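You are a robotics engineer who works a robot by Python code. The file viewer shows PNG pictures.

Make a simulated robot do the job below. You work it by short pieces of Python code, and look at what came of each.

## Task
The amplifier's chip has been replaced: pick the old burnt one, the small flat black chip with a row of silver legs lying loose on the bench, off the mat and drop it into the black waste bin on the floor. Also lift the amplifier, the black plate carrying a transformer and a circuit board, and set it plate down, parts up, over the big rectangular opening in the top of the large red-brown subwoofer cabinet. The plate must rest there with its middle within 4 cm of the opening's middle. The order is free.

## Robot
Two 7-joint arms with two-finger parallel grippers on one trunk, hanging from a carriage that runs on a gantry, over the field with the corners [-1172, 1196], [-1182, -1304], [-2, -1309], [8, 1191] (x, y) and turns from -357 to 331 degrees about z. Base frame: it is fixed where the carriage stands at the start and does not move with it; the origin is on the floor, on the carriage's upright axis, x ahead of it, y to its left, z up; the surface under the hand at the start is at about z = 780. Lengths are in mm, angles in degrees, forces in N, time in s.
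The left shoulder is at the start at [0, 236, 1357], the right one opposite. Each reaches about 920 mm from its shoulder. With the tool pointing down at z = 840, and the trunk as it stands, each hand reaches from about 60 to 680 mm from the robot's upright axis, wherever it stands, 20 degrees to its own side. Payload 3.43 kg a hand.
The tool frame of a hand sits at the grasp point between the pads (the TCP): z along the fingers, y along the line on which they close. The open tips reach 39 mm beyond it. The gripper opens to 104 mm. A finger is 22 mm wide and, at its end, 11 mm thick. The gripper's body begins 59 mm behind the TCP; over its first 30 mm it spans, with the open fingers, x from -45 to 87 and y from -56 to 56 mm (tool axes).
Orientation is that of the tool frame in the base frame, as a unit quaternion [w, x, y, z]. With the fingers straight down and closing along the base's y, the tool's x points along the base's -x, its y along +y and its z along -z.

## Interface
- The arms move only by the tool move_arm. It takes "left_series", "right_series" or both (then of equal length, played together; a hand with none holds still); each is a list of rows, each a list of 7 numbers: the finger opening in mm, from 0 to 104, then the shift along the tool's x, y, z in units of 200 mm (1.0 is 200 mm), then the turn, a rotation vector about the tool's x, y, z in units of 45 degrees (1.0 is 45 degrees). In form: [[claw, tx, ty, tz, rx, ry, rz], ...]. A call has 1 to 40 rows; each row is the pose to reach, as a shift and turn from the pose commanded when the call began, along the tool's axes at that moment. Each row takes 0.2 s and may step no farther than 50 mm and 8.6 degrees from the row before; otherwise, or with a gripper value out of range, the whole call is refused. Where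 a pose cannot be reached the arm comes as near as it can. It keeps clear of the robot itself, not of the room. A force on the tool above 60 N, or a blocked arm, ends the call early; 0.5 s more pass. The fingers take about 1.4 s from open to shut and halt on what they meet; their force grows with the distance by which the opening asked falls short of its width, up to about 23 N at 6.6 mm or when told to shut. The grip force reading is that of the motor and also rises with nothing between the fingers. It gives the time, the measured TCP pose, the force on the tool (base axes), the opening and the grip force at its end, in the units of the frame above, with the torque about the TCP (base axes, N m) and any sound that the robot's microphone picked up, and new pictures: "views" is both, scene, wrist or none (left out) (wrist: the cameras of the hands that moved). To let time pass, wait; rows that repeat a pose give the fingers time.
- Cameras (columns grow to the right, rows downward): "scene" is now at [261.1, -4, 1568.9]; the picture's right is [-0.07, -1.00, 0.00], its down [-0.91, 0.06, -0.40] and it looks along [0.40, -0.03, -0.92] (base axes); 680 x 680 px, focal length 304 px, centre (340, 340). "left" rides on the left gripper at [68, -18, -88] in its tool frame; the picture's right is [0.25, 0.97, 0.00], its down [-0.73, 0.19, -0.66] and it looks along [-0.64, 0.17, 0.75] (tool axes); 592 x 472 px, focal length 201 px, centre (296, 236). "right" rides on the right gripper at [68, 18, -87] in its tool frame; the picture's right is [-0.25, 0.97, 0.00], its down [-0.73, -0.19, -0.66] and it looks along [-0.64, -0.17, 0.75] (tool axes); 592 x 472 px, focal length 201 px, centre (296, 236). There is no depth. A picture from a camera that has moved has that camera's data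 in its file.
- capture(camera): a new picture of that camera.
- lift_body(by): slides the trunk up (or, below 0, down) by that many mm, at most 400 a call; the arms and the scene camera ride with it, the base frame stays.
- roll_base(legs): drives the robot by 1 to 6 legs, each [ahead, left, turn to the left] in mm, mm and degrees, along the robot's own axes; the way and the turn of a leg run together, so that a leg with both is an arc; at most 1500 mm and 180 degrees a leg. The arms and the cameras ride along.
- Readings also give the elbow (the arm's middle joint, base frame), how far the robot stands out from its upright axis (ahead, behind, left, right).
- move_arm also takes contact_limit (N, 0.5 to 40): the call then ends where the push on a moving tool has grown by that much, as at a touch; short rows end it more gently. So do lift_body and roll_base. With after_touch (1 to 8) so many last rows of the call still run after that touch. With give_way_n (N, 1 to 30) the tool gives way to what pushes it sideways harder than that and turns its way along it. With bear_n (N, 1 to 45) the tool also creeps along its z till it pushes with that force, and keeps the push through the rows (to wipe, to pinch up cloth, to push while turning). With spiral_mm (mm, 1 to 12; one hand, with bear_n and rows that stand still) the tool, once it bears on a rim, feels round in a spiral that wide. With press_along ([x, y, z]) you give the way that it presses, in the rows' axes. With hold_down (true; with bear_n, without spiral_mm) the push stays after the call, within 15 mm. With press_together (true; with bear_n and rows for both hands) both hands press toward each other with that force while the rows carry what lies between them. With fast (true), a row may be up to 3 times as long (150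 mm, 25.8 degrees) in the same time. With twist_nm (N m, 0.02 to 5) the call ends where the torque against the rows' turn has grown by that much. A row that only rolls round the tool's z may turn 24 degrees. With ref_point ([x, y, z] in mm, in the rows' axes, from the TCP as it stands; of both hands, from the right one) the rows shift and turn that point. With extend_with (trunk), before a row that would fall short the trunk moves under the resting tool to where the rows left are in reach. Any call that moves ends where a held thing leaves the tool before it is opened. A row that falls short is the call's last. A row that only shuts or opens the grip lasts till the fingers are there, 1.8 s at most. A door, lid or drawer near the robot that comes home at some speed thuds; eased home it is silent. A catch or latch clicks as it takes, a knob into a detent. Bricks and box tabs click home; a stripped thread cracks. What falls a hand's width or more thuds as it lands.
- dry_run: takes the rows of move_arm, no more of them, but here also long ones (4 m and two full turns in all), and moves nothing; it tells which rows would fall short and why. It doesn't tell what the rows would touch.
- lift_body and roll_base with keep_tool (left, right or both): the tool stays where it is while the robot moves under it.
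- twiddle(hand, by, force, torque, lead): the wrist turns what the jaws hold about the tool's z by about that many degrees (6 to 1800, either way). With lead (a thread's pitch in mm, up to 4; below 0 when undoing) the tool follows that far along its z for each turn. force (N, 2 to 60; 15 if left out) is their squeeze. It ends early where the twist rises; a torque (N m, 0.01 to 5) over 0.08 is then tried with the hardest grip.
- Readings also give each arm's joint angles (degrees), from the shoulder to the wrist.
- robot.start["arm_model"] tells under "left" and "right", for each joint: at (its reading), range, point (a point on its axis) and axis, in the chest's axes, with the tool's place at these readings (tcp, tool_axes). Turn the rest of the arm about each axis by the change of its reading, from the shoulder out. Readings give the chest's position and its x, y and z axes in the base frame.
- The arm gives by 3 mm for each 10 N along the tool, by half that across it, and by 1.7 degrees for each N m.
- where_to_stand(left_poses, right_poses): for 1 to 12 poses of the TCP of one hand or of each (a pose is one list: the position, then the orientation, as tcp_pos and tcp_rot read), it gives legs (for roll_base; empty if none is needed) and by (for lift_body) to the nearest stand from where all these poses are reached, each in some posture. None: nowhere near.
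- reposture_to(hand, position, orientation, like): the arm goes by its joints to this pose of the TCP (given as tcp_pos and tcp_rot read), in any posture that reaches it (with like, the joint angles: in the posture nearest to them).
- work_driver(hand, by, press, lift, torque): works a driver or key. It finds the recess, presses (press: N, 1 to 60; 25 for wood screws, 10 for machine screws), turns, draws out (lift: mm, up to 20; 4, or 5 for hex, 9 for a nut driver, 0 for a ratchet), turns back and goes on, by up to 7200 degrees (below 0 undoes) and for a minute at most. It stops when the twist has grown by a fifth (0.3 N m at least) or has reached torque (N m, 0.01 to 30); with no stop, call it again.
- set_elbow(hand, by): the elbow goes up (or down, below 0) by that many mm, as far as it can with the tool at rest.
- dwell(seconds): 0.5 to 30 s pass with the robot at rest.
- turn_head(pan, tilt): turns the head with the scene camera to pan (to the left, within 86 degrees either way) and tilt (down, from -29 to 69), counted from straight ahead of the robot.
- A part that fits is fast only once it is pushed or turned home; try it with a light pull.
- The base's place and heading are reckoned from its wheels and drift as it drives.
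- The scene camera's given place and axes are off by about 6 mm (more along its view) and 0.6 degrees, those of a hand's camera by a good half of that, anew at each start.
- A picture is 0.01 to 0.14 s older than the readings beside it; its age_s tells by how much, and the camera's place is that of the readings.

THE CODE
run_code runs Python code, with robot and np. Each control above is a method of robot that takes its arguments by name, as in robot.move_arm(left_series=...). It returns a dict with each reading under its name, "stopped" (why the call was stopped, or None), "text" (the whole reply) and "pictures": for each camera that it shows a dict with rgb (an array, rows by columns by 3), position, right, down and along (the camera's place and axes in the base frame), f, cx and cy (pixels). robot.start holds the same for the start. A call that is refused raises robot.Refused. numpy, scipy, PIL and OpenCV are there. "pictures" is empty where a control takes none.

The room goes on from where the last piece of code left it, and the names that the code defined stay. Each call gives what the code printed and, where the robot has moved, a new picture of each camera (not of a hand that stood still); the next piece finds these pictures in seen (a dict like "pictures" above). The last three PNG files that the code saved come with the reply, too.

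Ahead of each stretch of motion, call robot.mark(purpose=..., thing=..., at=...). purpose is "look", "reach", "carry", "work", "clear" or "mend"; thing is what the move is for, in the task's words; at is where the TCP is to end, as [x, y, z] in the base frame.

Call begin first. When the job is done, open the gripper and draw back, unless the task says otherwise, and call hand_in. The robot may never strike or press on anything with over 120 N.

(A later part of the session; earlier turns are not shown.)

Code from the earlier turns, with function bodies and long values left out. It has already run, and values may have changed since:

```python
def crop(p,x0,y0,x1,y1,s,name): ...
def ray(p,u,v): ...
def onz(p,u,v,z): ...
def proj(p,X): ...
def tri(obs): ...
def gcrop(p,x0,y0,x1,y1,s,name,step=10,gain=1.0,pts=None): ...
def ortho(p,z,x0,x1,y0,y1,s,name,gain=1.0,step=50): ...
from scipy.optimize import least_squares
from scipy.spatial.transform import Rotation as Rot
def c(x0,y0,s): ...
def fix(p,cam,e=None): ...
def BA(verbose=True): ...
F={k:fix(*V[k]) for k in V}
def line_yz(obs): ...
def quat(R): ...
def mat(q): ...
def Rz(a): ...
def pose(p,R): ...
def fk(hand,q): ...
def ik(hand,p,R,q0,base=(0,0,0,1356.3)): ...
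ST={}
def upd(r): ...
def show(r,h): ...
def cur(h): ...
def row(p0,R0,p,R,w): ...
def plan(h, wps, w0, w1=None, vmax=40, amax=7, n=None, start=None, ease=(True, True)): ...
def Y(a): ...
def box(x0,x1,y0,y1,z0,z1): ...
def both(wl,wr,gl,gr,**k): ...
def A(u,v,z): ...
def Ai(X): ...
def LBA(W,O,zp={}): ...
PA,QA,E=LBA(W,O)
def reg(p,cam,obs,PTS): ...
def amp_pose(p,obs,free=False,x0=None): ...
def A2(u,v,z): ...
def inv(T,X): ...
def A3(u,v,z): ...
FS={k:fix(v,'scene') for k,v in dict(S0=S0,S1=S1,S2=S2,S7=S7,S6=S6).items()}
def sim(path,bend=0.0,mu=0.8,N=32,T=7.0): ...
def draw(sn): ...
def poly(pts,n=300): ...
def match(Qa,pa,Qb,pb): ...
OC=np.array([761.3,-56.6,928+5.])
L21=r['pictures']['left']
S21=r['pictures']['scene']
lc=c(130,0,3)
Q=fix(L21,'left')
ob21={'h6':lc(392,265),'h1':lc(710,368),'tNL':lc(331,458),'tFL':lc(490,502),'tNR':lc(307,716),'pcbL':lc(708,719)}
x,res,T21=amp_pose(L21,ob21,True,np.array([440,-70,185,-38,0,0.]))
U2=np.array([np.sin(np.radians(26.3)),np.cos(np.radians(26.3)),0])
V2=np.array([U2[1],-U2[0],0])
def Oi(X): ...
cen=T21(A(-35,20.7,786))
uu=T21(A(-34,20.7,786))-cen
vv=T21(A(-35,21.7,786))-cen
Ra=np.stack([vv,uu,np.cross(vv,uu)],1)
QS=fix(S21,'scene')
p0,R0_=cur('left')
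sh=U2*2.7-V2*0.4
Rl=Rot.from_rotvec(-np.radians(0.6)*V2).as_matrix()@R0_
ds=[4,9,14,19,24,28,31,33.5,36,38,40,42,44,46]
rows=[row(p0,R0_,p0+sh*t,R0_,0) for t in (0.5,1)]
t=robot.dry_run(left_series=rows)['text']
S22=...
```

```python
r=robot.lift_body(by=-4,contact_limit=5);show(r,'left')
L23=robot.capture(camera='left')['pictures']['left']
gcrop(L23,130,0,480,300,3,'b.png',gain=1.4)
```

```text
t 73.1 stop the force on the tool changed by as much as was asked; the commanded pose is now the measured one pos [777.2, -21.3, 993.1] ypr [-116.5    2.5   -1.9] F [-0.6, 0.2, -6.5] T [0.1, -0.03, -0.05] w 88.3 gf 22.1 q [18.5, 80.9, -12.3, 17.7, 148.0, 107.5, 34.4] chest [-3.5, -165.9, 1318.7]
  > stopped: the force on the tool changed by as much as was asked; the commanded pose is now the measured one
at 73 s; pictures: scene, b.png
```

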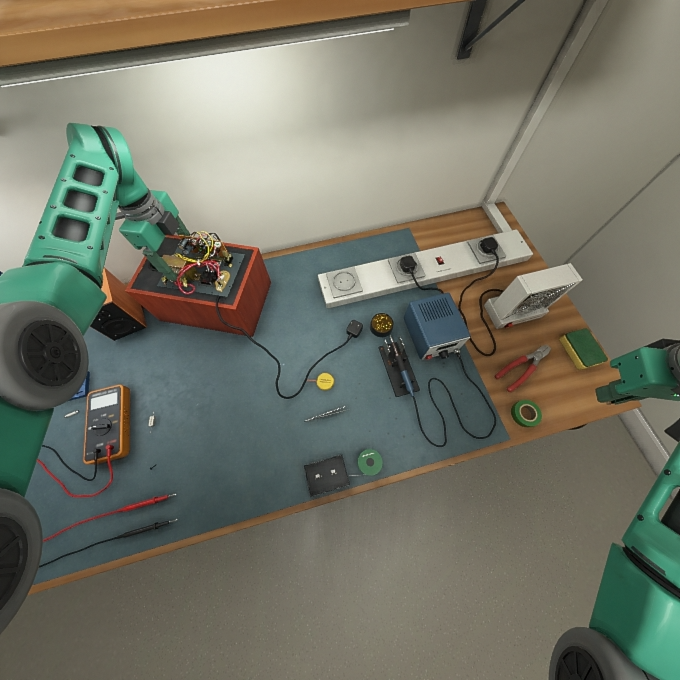

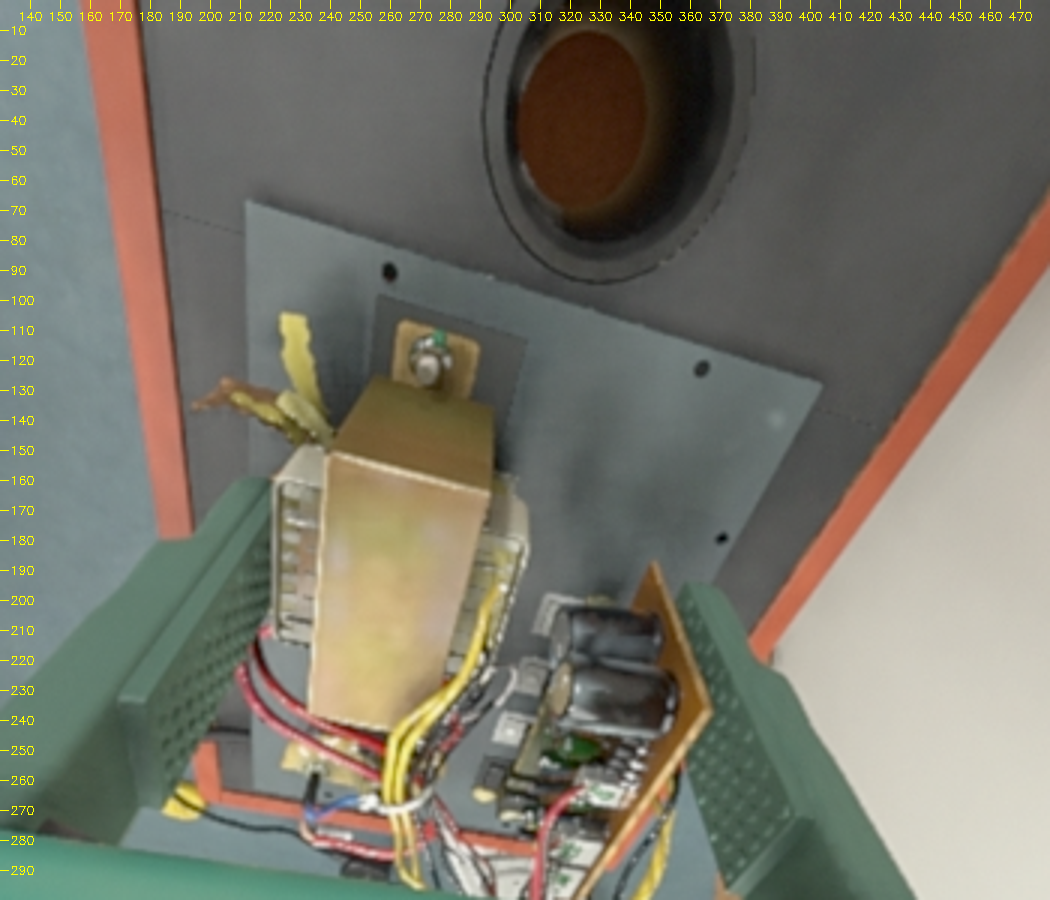

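```python
R22=robot.capture(camera='right')['pictures']['right']
gcrop(R22,165,115,255,205,10,'a.png',gain=1.8)
gcrop(S22,545,395,645,455,10,'b.png',gain=1.8)
for nm,Q,uv in [('R22',fix(R22,'right'),(190,163)),('S22',fix(S22,'scene'),(577,429)),('HR',F['HR'],(409,284))]:
    print(nm,Q['position'],[onz(Q,*uv,z) for z in (0,200,300,400)])
```

```text
R22 [ 176.6 -643.8 1170. ] [array([  155.6, -1419.7,     0. ]), array([  159.2, -1287. ,   200. ]), array([  161. , -1220.7,   300. ]), array([  162.8, -1154.4,   400. ])]
S22 [ 240.5 -258.9 1525.8] [array([  129.3, -1404.6,     0. ]), array([  143.9, -1254.4,   200. ]), array([  151.2, -1179.3,   300. ]), array([  158.5, -1104.2,   400. ])]
HR [ 222.6  -66.4 1571.1] [array([  136.5, -1461.7,     0. ]), array([  147.4, -1284. ,   200. ]), array([  152.9, -1195.2,   300. ]), array([  158.4, -1106.4,   400. ])]
at 73 s; pictures: a.png, b.png
```

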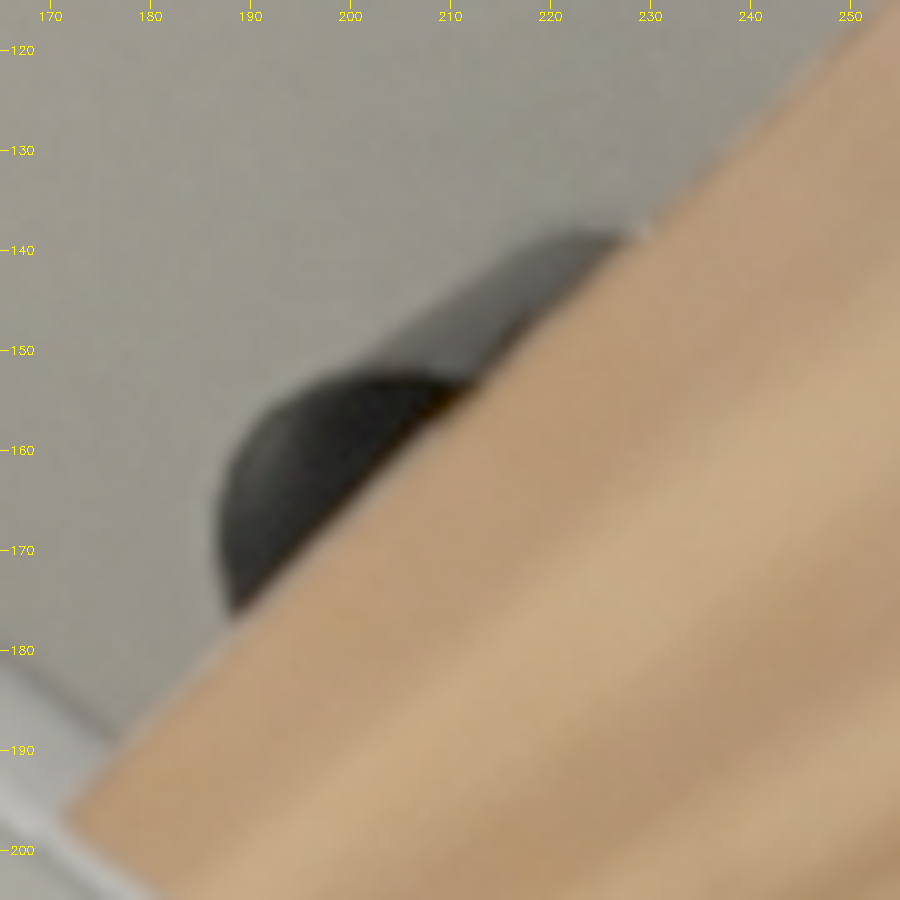

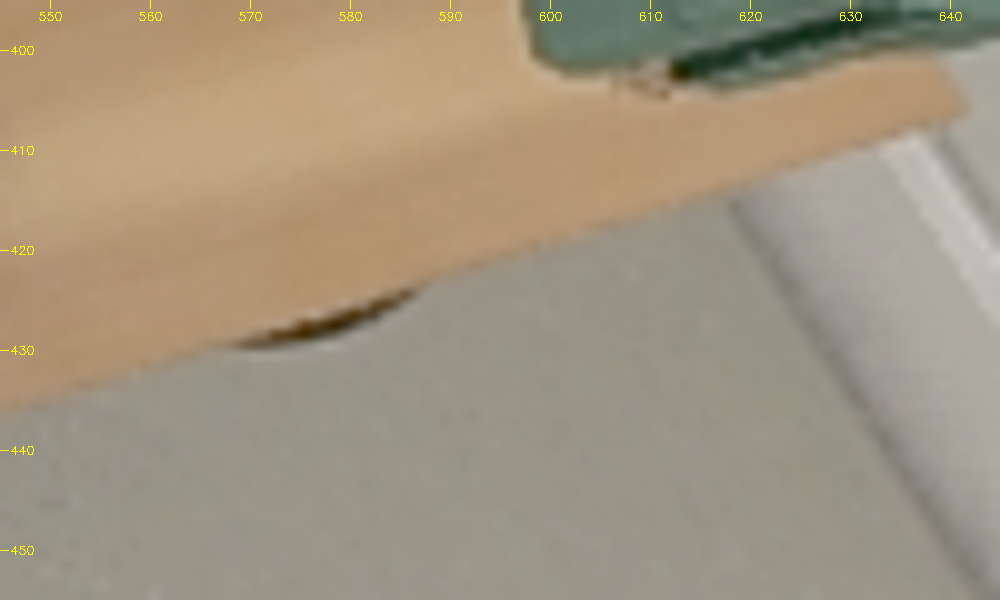

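```python
QS=fix(S22,'scene')
print('extractor',tri([(FS['S7'],561,274),(QS,570,263.5),(F['HR'],331,202)]),tri([(FS['S7'],509,286),(QS,517,278),(F['HR'],316,200)]))
print('extractor ray',[onz(QS,517,278,z) for z in(900,950,1000)],[onz(QS,580,280,z) for z in(900,950,1000)])
print('station',tri([(FS['S7'],406,311),(QS,408,303),(FS['S6'],609,354)]))
qR=np.array(ST['right_joint angles']);qL=np.array(ST['left_joint angles'])
for y in(-780,-850):
  for cz in(1219,1169):
    for z in (400,440):
        q,e,pts=ik('right',[280,-1200,z],Y(-24),qR,(-3,y,-24,cz));print(y,cz,z,np.round(q),round(e),pts[3:6].round().tolist())
for cz in (1319,1219,1169):
    print(cz,[round(ik('left',p_,Y(-110),qL,(-3,-166,-24,cz))[1]) for p_ in([560,40,1050],[600,40,1050],[620,60,1050])])
gcrop(S22,470,240,640,360,6,'a.png')
```

```text
extractor (array([ 454.4, -748.2, 1074.2]), [array([-3.3,  8.6]), array([2.2, 5.6]), array([-7.4, -7.6])]) (array([ 397.2, -529.3, 1219.8]), [array([-3.3,  5.8]), array([ 5. , -5.2]), array([-1.2, -0. ])])
extractor ray [array([ 550.3, -792.3,  900. ]), array([ 525.6, -749.7,  950. ]), array([ 500.8, -707.1, 1000. ])] [array([ 503.1, -936.9,  900. ]), array([ 482.1, -882.7,  950. ]), array([ 461.1, -828.6, 1000. ])]
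station (array([ 597. , -545.6,  811.5]), [array([-0.,  1.]), array([0.7, 1.3]), array([ 0.3, -2.8])])
-780 1219 400 [  3.  33. -13.  22. 164.  47. 167.] 36 [[62.0, -1078.0, 945.0], [109.0, -1102.0, 831.0], [262.0, -1180.0, 641.0]]
-780 1219 440 [  4.  32. -13.  28. 164.  55. 162.] 8 [[55.0, -1077.0, 941.0], [111.0, -1107.0, 832.0], [278.0, -1195.0, 659.0]]
-780 1169 400 [  4.  30. -13.  33. 164.  59. 160.] 2 [[46.0, -1074.0, 886.0], [107.0, -1106.0, 780.0], [280.0, -1199.0, 616.0]]
-780 1169 440 [  4.   7.  24.  27. 161.  68. 157.] 0 [[18.0, -1058.0, 888.0], [90.0, -1097.0, 792.0], [280.0, -1200.0, 655.0]]
-850 1219 400 [ -5.  28. -13.  30. 164.  52. 172.] 25 [[45.0, -1116.0, 929.0], [100.0, -1135.0, 817.0], [270.0, -1194.0, 634.0]]
-850 1219 440 [ -4.  19.  -3.  35. 164.  60. 168.] 0 [[26.0, -1110.0, 921.0], [92.0, -1133.0, 816.0], [280.0, -1200.0, 655.0]]
-850 1169 400 [ -4.  10.  16.  25. 164.  60. 168.] 0 [[26.0, -1110.0, 881.0], [92.0, -1133.0, 776.0], [280.0, -1200.0, 615.0]]
-850 1169 440 [ -4.  -3.  31.  31. 161.  69. 165.] 0 [[-5.0, -1099.0, 881.0], [73.0, -1127.0, 787.0], [280.0, -1200.0, 655.0]]
1319 [179, 146, 130]
1219 [181, 6, 0]
1169 [61, 28, 9]
at 73 s; pictures: a.png
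```

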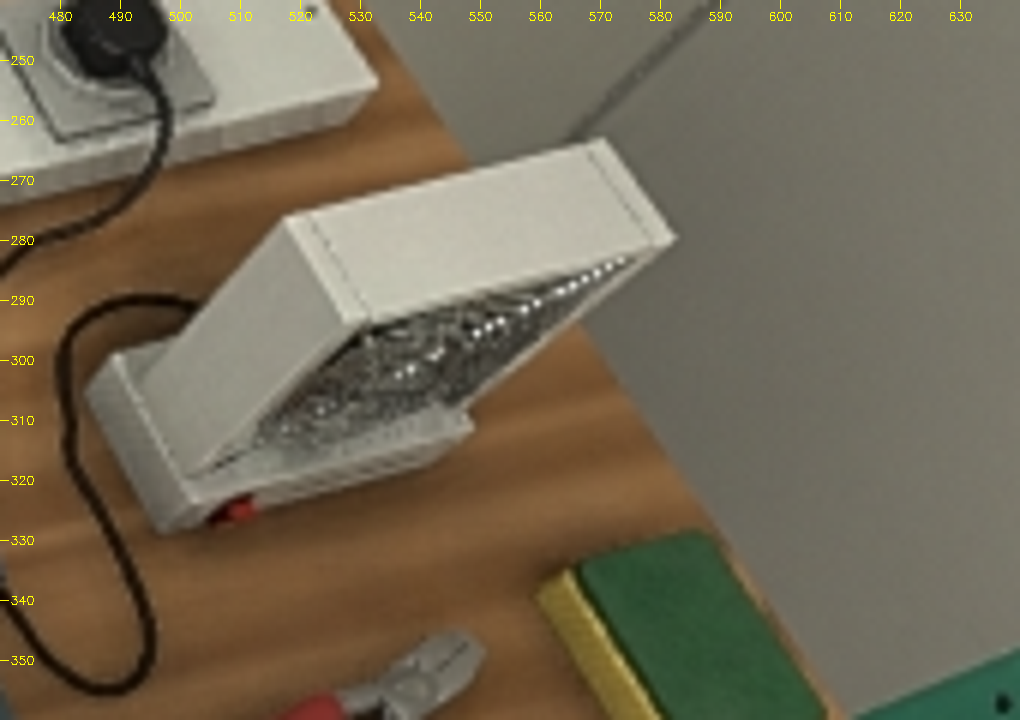

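```python
robot.mark(purpose="clear",thing="amplifier",at=[610,60,1055])
p0,R0_=cur('left')
rows=[[96,0,0,0,0,0,0]]+plan('left',[(p0+[0,0,30],R0_),(p0+[-3,1,58],R0_),([735,-3,1060],Y(-115)),([610,60,1058],Y(-110))],104,vmax=32)
print([np.round(p0+R0_@np.array(q[1:4])*200)[[0,2]] for q in rows])
t=robot.dry_run(left_series=rows)['text'];print(t)
if t.startswith('every'):
    r=robot.move_arm(left_series=rows,views='both');show(r,'left')
    L24=r['pictures']['left'];S24=r['pictures']['scene']
    gcrop(S24,120,215,280,345,6,'a.png',gain=1.4)
```

```text
[array([777., 993.]), array([ 777., 1004.]), array([ 777., 1030.]), array([ 771., 1054.]), array([ 741., 1060.]), array([ 714., 1060.]), array([ 687., 1060.]), array([ 661., 1060.]), array([ 634., 1059.]), array([ 617., 1058.]), array([ 610., 1058.])]
every row is in reach
t 77.2 stop None pos [609.2, 59.3, 1054.7] ypr [-110.1   -0.3    0. ] F [-0.3, -0.3, 0.3] T [0.02, 0.02, 0.01] w 103.9 gf 0.1 q [24.8, 1.6, 64.9, 52.0, 104.7, 165.0, -6.3] chest [-2.9, -165.8, 1315.2]
  > left joints allow a turn about the tool's z of: [190.0, -170.0]
at 77 s; pictures: scene, left, a.png
```

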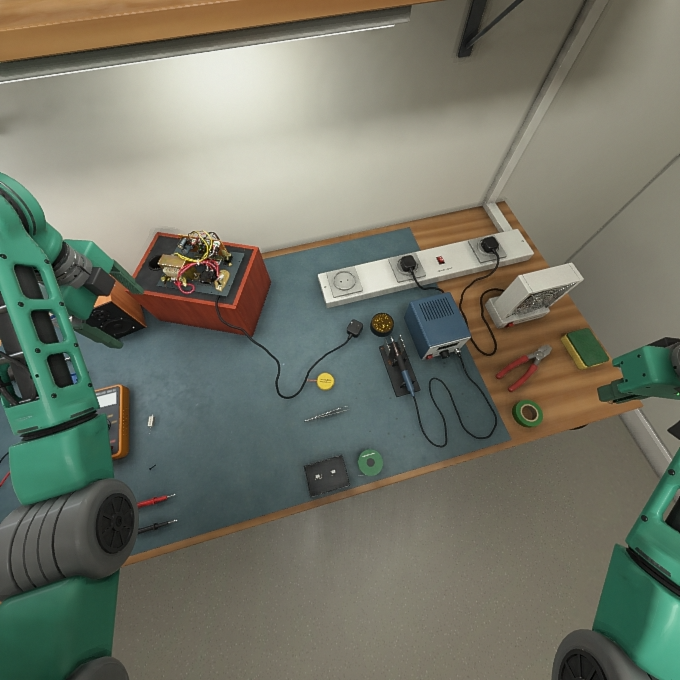

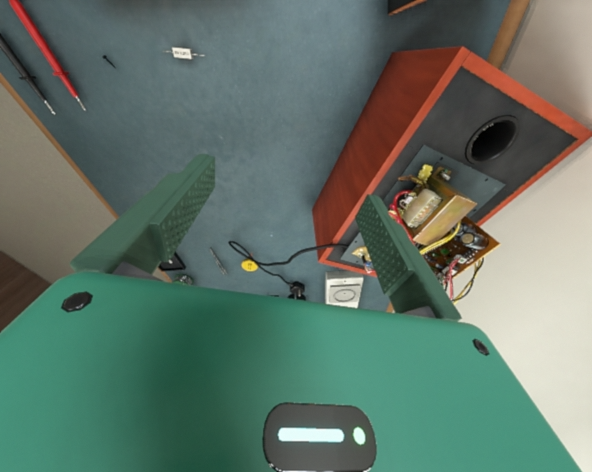

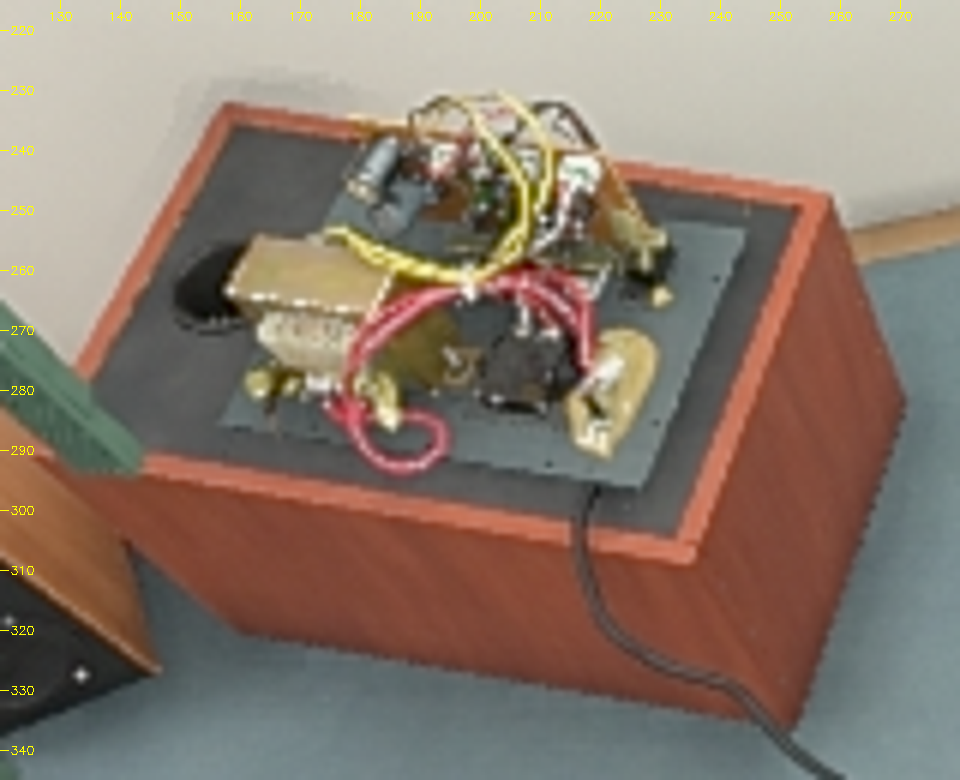

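```python
s24=c(120,215,6);Q=fix(S24,'scene')
cabn=[onz(Q,*s24(*uv),928) for uv in((696,564),(833,196),(225,101))];print('cab',cabn)
pl=[onz(Q,*s24(*uv),931) for uv in((216,425),(642,489),(745,229))];print('plate',pl,'middle',(pl[0]+pl[2])/2,'opening',OC)
h=np.radians(ST['robot x, y, heading'][2]);d=Rz(-np.degrees(h))@np.array([-3,-680,0]);print(ST['robot x, y, heading'],d)
robot.mark(purpose="carry",thing="old burnt chip",at=[280,-1200,440])
r=robot.roll_base(legs=[[float(d[0]),float(d[1]),0]]);show(r,'right');print(r['robot x, y, heading'],r['left_tcp_pos'])
S25=r['pictures']['scene'];R25=robot.capture(camera='right')['pictures']['right']
```

```text
cab [array([ 631.2, -121.2,  928. ]), array([ 789.5, -199.1,  928. ]), array([911. ,  41.4, 928. ])]
plate [array([741.4,  48.7, 931. ]), array([ 667.4, -106.5,  931. ]), array([ 779.7, -162.1,  931. ])] middle [760.6 -56.7 931. ] opening [761.3 -56.6 933. ]
[-5.3, -168.3, -23.9] [ 272.8 -622.9    0. ]
t 81.1 stop None pos [231.7, -1366.5, 1073.6] ypr [-23.5  -0.2  -0. ] F [0.0, 0.3, -0.5] T [-0.05, -0.02, 0.01] w 10.1 gf 23.1 q [18.8, -22.7, 93.6, 46.4, 108.7, 160.9, 89.5] chest [-7.2, -840.6, 1314.5]
[-5.9, -840.9, -24.1] [608.1, -617.9, 1054.3]
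at 81 s; pictures: scene, right, left
```

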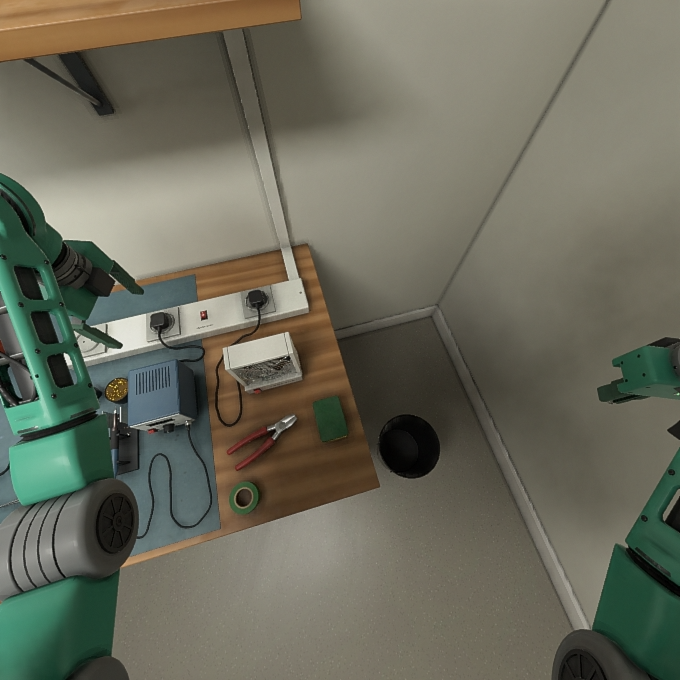

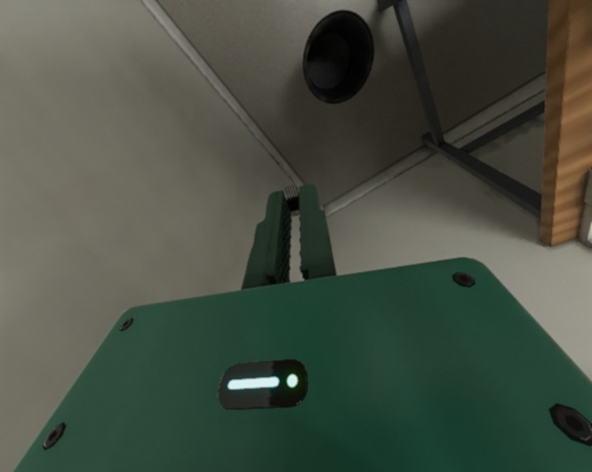

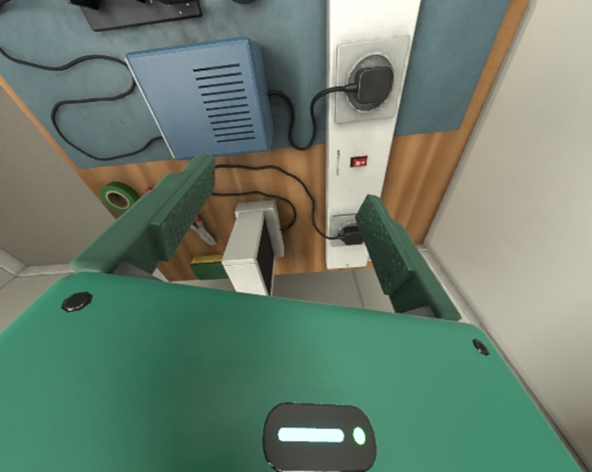

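```python
QS=fix(S25,'scene');QR=fix(R25,'right');L25=seen['left'];QL=fix(L25,'left')
rs=[(409,414),(440,446),(410,478.5),(378,446),(431,423),(432,469),(387,469),(387,423)]
rr_=[(343,10),(374,44),(336,103.5),(303,66),(312,31),(365,79),(313,94),(364,19)]
def f(x):
    return np.r_[[np.linalg.norm(onz(QS,*uv,x[2])[:2]-x[:2])-x[3] for uv in rs],[np.linalg.norm(onz(QR,*uv,x[2])[:2]-x[:2])-x[3] for uv in rr_]]
s=least_squares(f,[280,-1200,280,120]);BIN=s.x;print(BIN,s.fun)
print('bench corner',onz(QS,379.5,487,778),onz(QS,309,243,778))
print('station top',tri([(QS,128.5,369.5),(QL,248,38)]),tri([(QS,177,360),(QL,267,150)]))
print('extractor top',tri([(QS,223,347.5),(QL,255,259)]))
cir=[[BIN[0]+BIN[3]*np.cos(a),BIN[1]+BIN[3]*np.sin(a),BIN[2]] for a in np.arange(0,6.28,.4)]
gcrop(QS,365,400,455,490,8,'a.png',gain=1.8,pts=cir);gcrop(QR,285,0,395,115,7,'b.png',gain=1.8,pts=cir)
qR=np.array(ST['right_joint angles'])
for cz in(1240,1215,1190):
    for z in (400,430,460):
        q,e,pts=ik('right',[BIN[0],BIN[1],z],Y(-10),np.array([-4,10,16,25,160,60,160.]),(-7,-841,-24.1,cz));print(cz,z,np.round(q),round(e),pts[3:6].round().tolist())
```

```text
[  266.2 -1215.2   264.5   119.9] [ 2.2  0.4 -2.1  1.8  8.6 -4.1  4.9 -1.8  0.4  1.  -1.9 -1.2 -0.8 -8.
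 -1.3  1.8]
bench corner [  191.1 -1007.1   778. ] [  900.  -1016.8   778. ]
station top (array([ 575.4, -529.1,  871.6]), [array([-0.9,  0.8]), array([2. , 2.5])]) (array([ 572. , -634.3,  865.1]), [array([-0.4,  0.5]), array([0.9, 0.7])])
extractor top (array([ 536.2, -762.8,  939.6]), [array([-0.1,  0.4]), array([0.5, 0.3])])
1240 400 [ -2.  31. -13.  22. 164.  44. 161.] 39 [[53.0, -1118.0, 959.0], [97.0, -1136.0, 842.0], [248.0, -1196.0, 643.0]]
1240 430 [ -2.  30. -13.  26. 164.  50. 157.] 17 [[49.0, -1118.0, 956.0], [100.0, -1139.0, 843.0], [261.0, -1205.0, 656.0]]
1240 460 [ -1.  22.  -9.  38. 164.  60. 151.] 0 [[19.0, -1109.0, 941.0], [83.0, -1137.0, 836.0], [266.0, -1215.0, 675.0]]
1215 400 [ -2.  31. -13.  25. 164.  48. 158.] 20 [[51.0, -1119.0, 933.0], [100.0, -1139.0, 818.0], [259.0, -1203.0, 628.0]]
1215 430 [ -1.  25. -13.  38. 164.  58. 152.] 2 [[25.0, -1111.0, 918.0], [87.0, -1137.0, 812.0], [266.0, -1214.0, 646.0]]
1215 460 [ -1.   5.  21.  28. 163.  64. 150.] 0 [[5.0, -1103.0, 925.0], [75.0, -1133.0, 824.0], [266.0, -1215.0, 674.0]]
1190 400 [ -1.  26. -13.  35. 164.  56. 153.] 5 [[31.0, -1113.0, 896.0], [90.0, -1138.0, 788.0], [266.0, -1212.0, 617.0]]
1190 430 [ -1.   7.  19.  27. 163.  62. 150.] 0 [[10.0, -1105.0, 900.0], [78.0, -1134.0, 798.0], [266.0, -1215.0, 644.0]]
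1190 460 [ -1.  -2.  27.  35. 161.  70. 147.] 0 [[-15.0, -1094.0, 898.0], [63.0, -1128.0, 804.0], [266.0, -1215.0, 674.0]]
at 81 s; pictures: a.png, b.png
```

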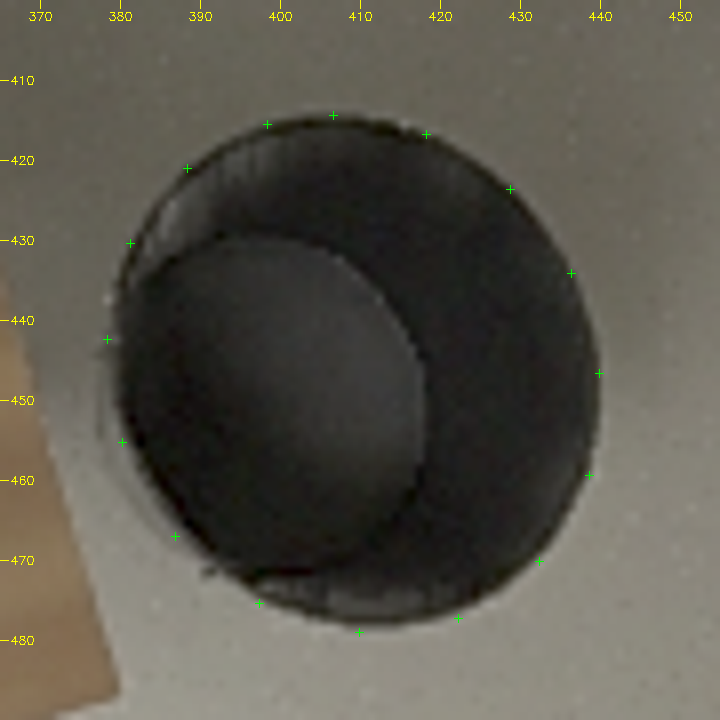

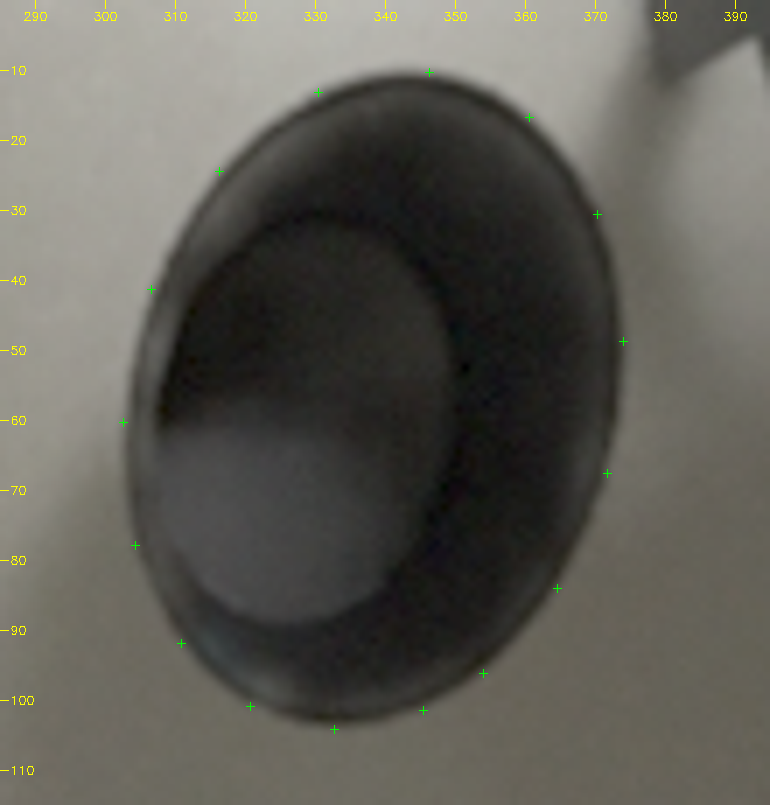

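```python
robot.mark(purpose="carry",thing="old burnt chip",at=[266,-1215,450])
r=robot.lift_body(by=-100);show(r,'right');print(r['left_tcp_pos'],r['left_wrist_force'])
rows=plan('right',[([252,-1270,760],Y(-16)),([264,-1220,540],Y(-10)),([266,-1215,450],Y(-8))],0,vmax=40)
t=robot.dry_run(right_series=rows)['text'];print(len(rows),t)
if t.startswith('every'):
    r=robot.move_arm(right_series=rows,views='both');show(r,'right');print(r['left_tcp_pos'],r['right_elbow'])
    R26=r['pictures']['right'];p,R=cur('right')
    gcrop(fix(R26,'right'),170,20,420,270,4,'a.png',gain=1.8,pts=cir+[[p[0],p[1],5],[p[0],p[1],265]])
```

```text
t 82.9 stop None pos [232.7, -1367.1, 973.9] ypr [-23.5  -0.2  -0. ] F [-0.1, 0.1, -0.5] T [0.03, 0.05, -0.01] w 10.1 gf 23.0 q [18.9, -22.2, 91.9, 47.9, 108.0, 161.6, 88.7] chest [-5.2, -841.9, 1219.0]
[608.2, -617.4, 956.2] [0.6, -0.9, 0.6]
16 every row is in reach
t 86.5 stop None pos [265.2, -1212.9, 449.7] ypr [-8.4  0.2  0.2] F [0.2, 0.4, 0.1] T [-0.01, 0.0, 0.02] w 10.1 gf 23.3 q [-0.9, 10.5, 7.3, 36.6, 162.7, 64.0, 147.8] chest [-5.1, -841.7, 1214.6]
  > right joints allow a turn about the tool's z of: [20.0, -320.0]
[608.0, -617.5, 955.8] [6.0, -1097.0, 913.4]
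at 87 s; pictures: scene, right, left, a.png
```

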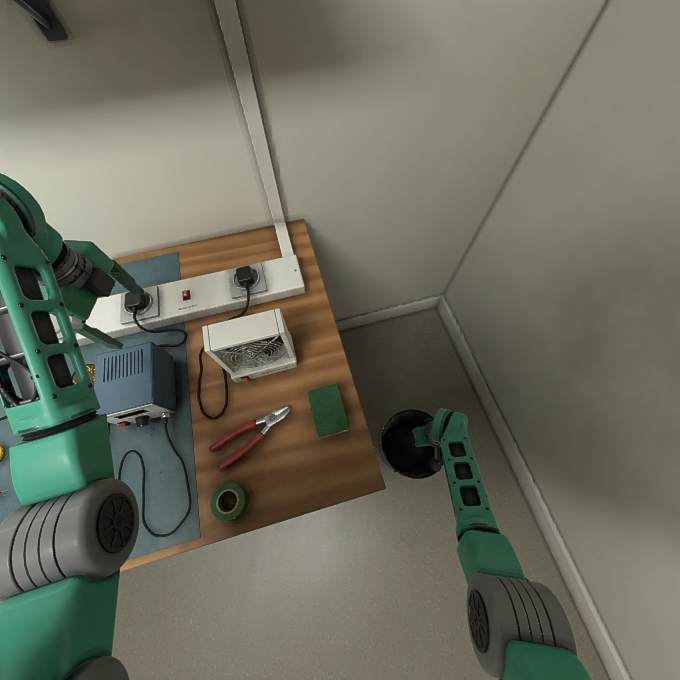

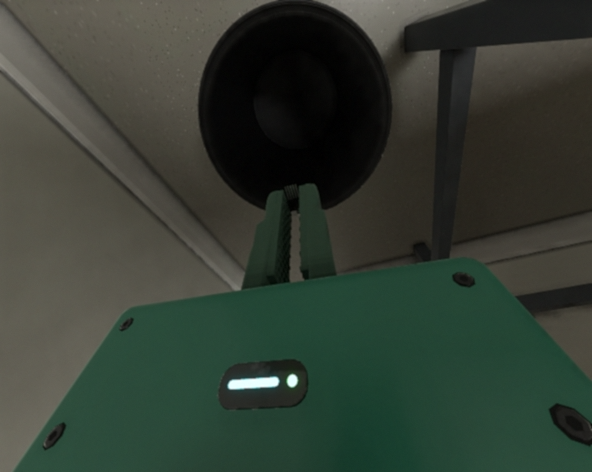

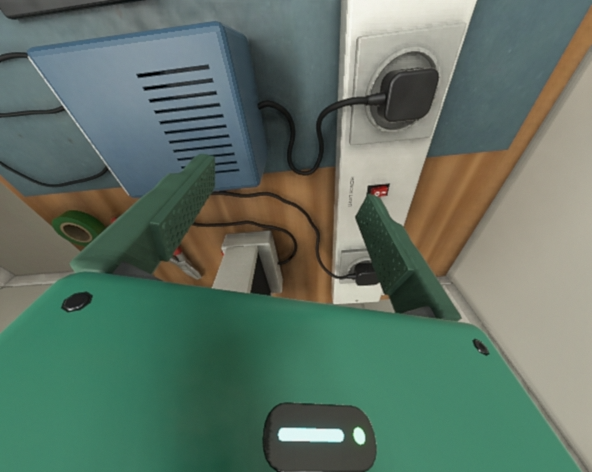

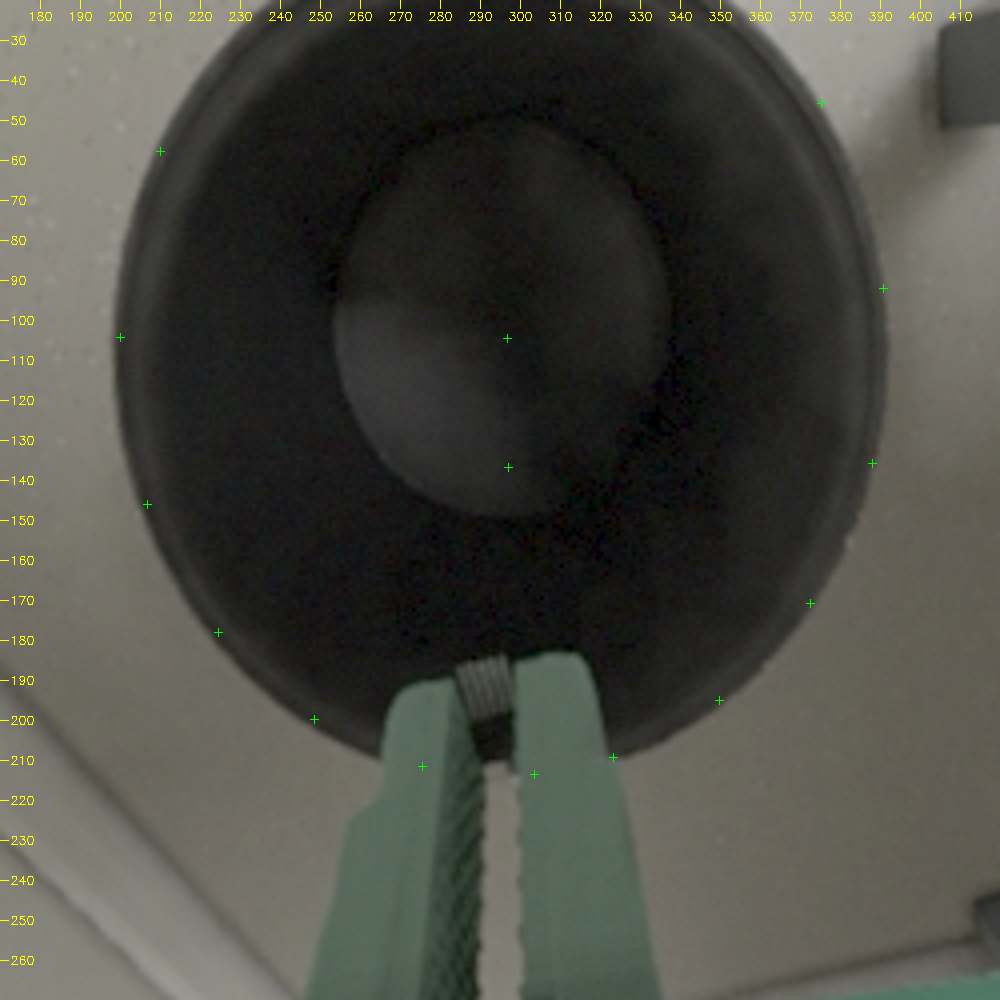

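```python
robot.mark(purpose="clear",thing="old burnt chip",at=[266,-1215,450])
r=robot.move_arm(right_series=[[60,0,0,0,0,0,0]],views='wrist');show(r,'right')
def avg(cam,n=8):
    ps=[robot.capture(camera=cam)['pictures'][cam] for _ in range(n)];q=dict(ps[-1]);q['rgb']=np.mean([np.asarray(p['rgb'],float) for p in ps],0);return q
R27=avg('right')
gcrop(R27,230,30,360,170,7,'a.png',gain=2.2)
gcrop(R26,230,30,360,170,7,'b.png',gain=2.2)
```

```text
t 87.9 stop None pos [264.7, -1212.5, 448.3] ypr [-8.4  0.2  0.2] F [-0.1, 0.1, -0.1] T [0.0, 0.0, -0.02] w 59.8 gf 0.1 q [-0.9, 10.4, 7.4, 36.7, 162.7, 64.1, 147.8] chest [-5.1, -841.7, 1214.6]
  > right joints allow a turn about the tool's z of: [20.0, -320.0]
  > heard: thud
at 88 s; pictures: scene, right, a.png, b.png
```

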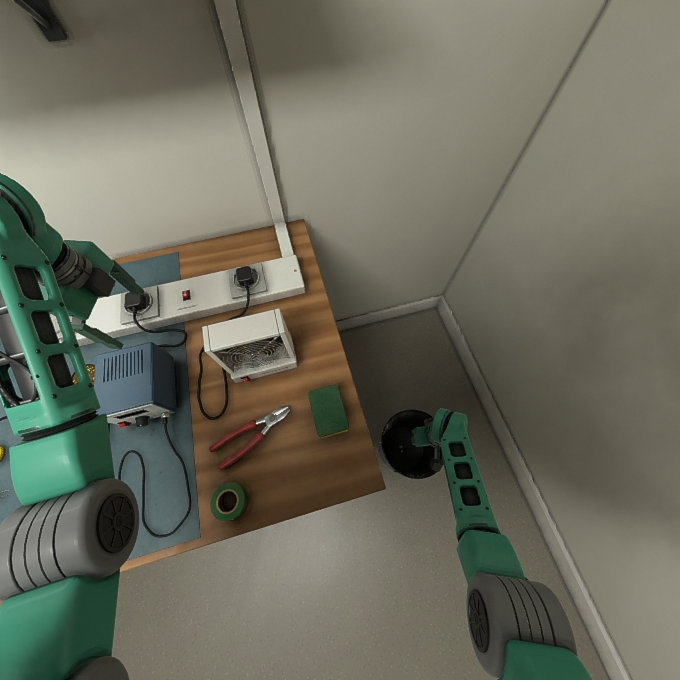

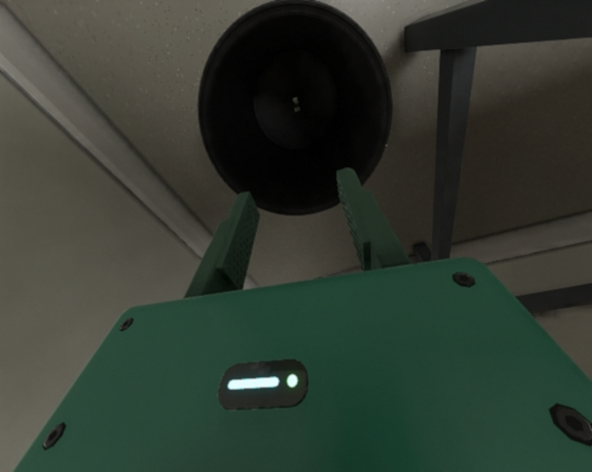

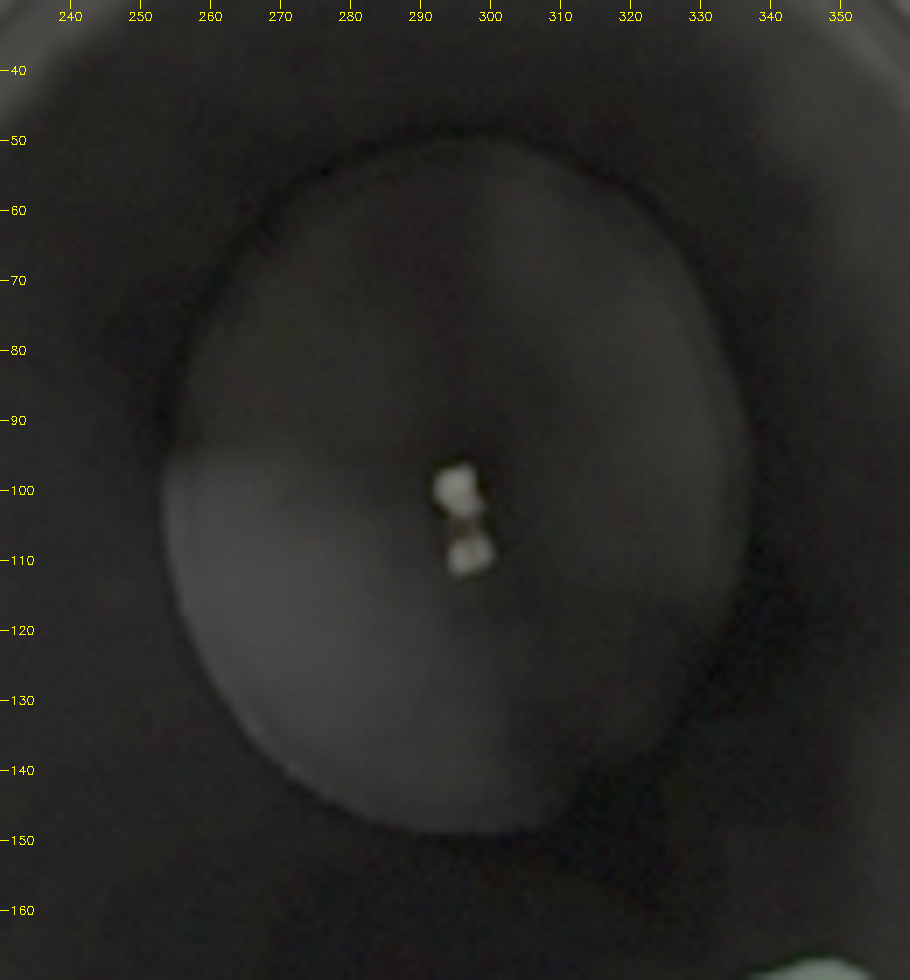

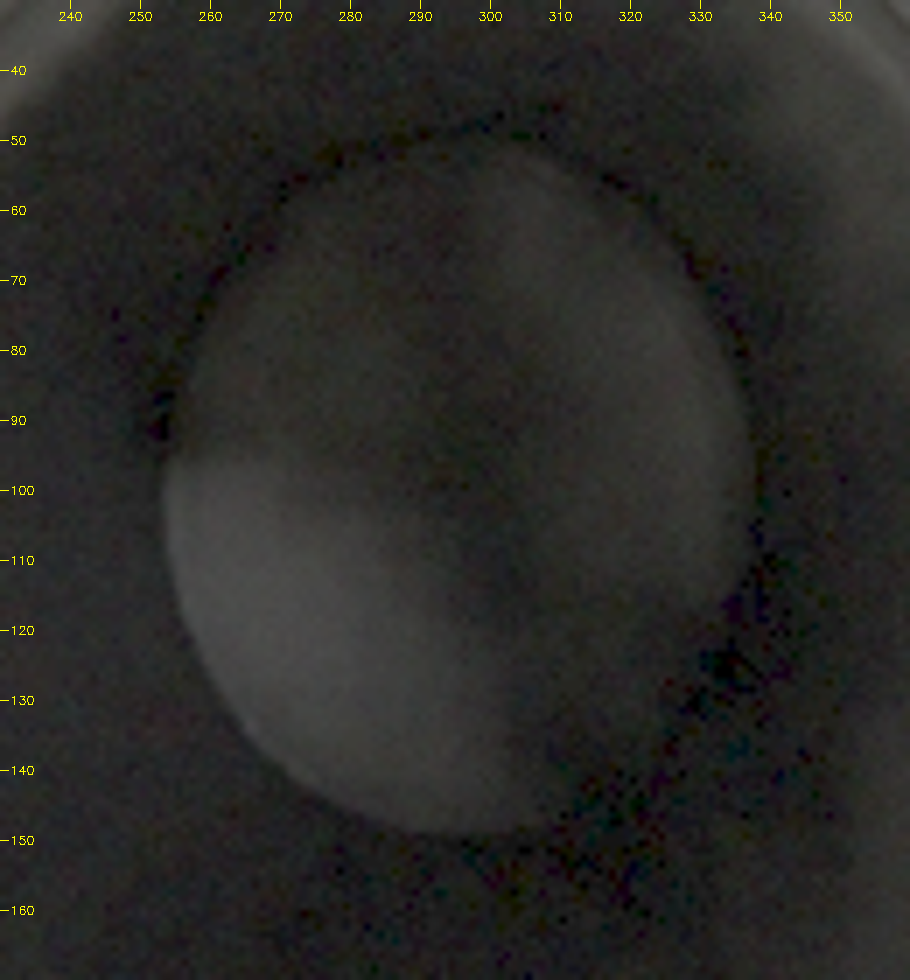

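```python
robot.mark(purpose="clear",thing="black waste bin",at=[255,-1250,880])
rows=plan('right',[([255,-1250,780],Y(-14))],104,vmax=42)
r=robot.move_arm(right_series=rows,views='none');show(r,'right')
r=robot.lift_body(by=100);show(r,'right')
robot.mark(purpose="look",thing="amplifier",at=[255,-1250,880])
r=robot.turn_head(pan=84,tilt=48);S28=r['pictures']['scene'];Q=fix(S28,'scene')
u,v=proj(Q,OC);print(u,v)
x0=int(np.clip(u-130,0,420));y0=int(np.clip(v-70,0,440))
gcrop(Q,x0,y0,x0+260,y0+240,4,'a.png',gain=1.3)
ortho(fix(S24,'scene'),783,180,760,-560,260,1.2,'b.png',gain=1.3)
ortho(FS['S6'],783,180,760,-560,260,1.2,'c.png',gain=1.3)
```

```text
t 90.3 stop None pos [255.2, -1250.1, 783.1] ypr [-13.8  -0.2  -0.1] F [0.2, 0.1, -0.9] T [0.01, 0.02, 0.02] w 103.3 gf 0.1 q [4.5, -24.9, 48.3, 81.7, 131.6, 132.2, 116.8] chest [-5.2, -841.7, 1214.6]
  > right joints allow a turn about the tool's z of: [60.0, -300.0]
t 92.0 stop None pos [256.0, -1251.3, 881.2] ypr [-13.8  -0.1  -0.1] F [-0.2, -0.7, -0.2] T [-0.01, 0.01, -0.01] w 103.3 gf 0.0 q [4.5, -27.7, 54.0, 77.8, 132.5, 130.8, 117.8] chest [-6.1, -841.4, 1311.4]
363.67707522426116 253.6617530160225
at 94 s; pictures: scene, right, left, a.png, b.png, c.png
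```

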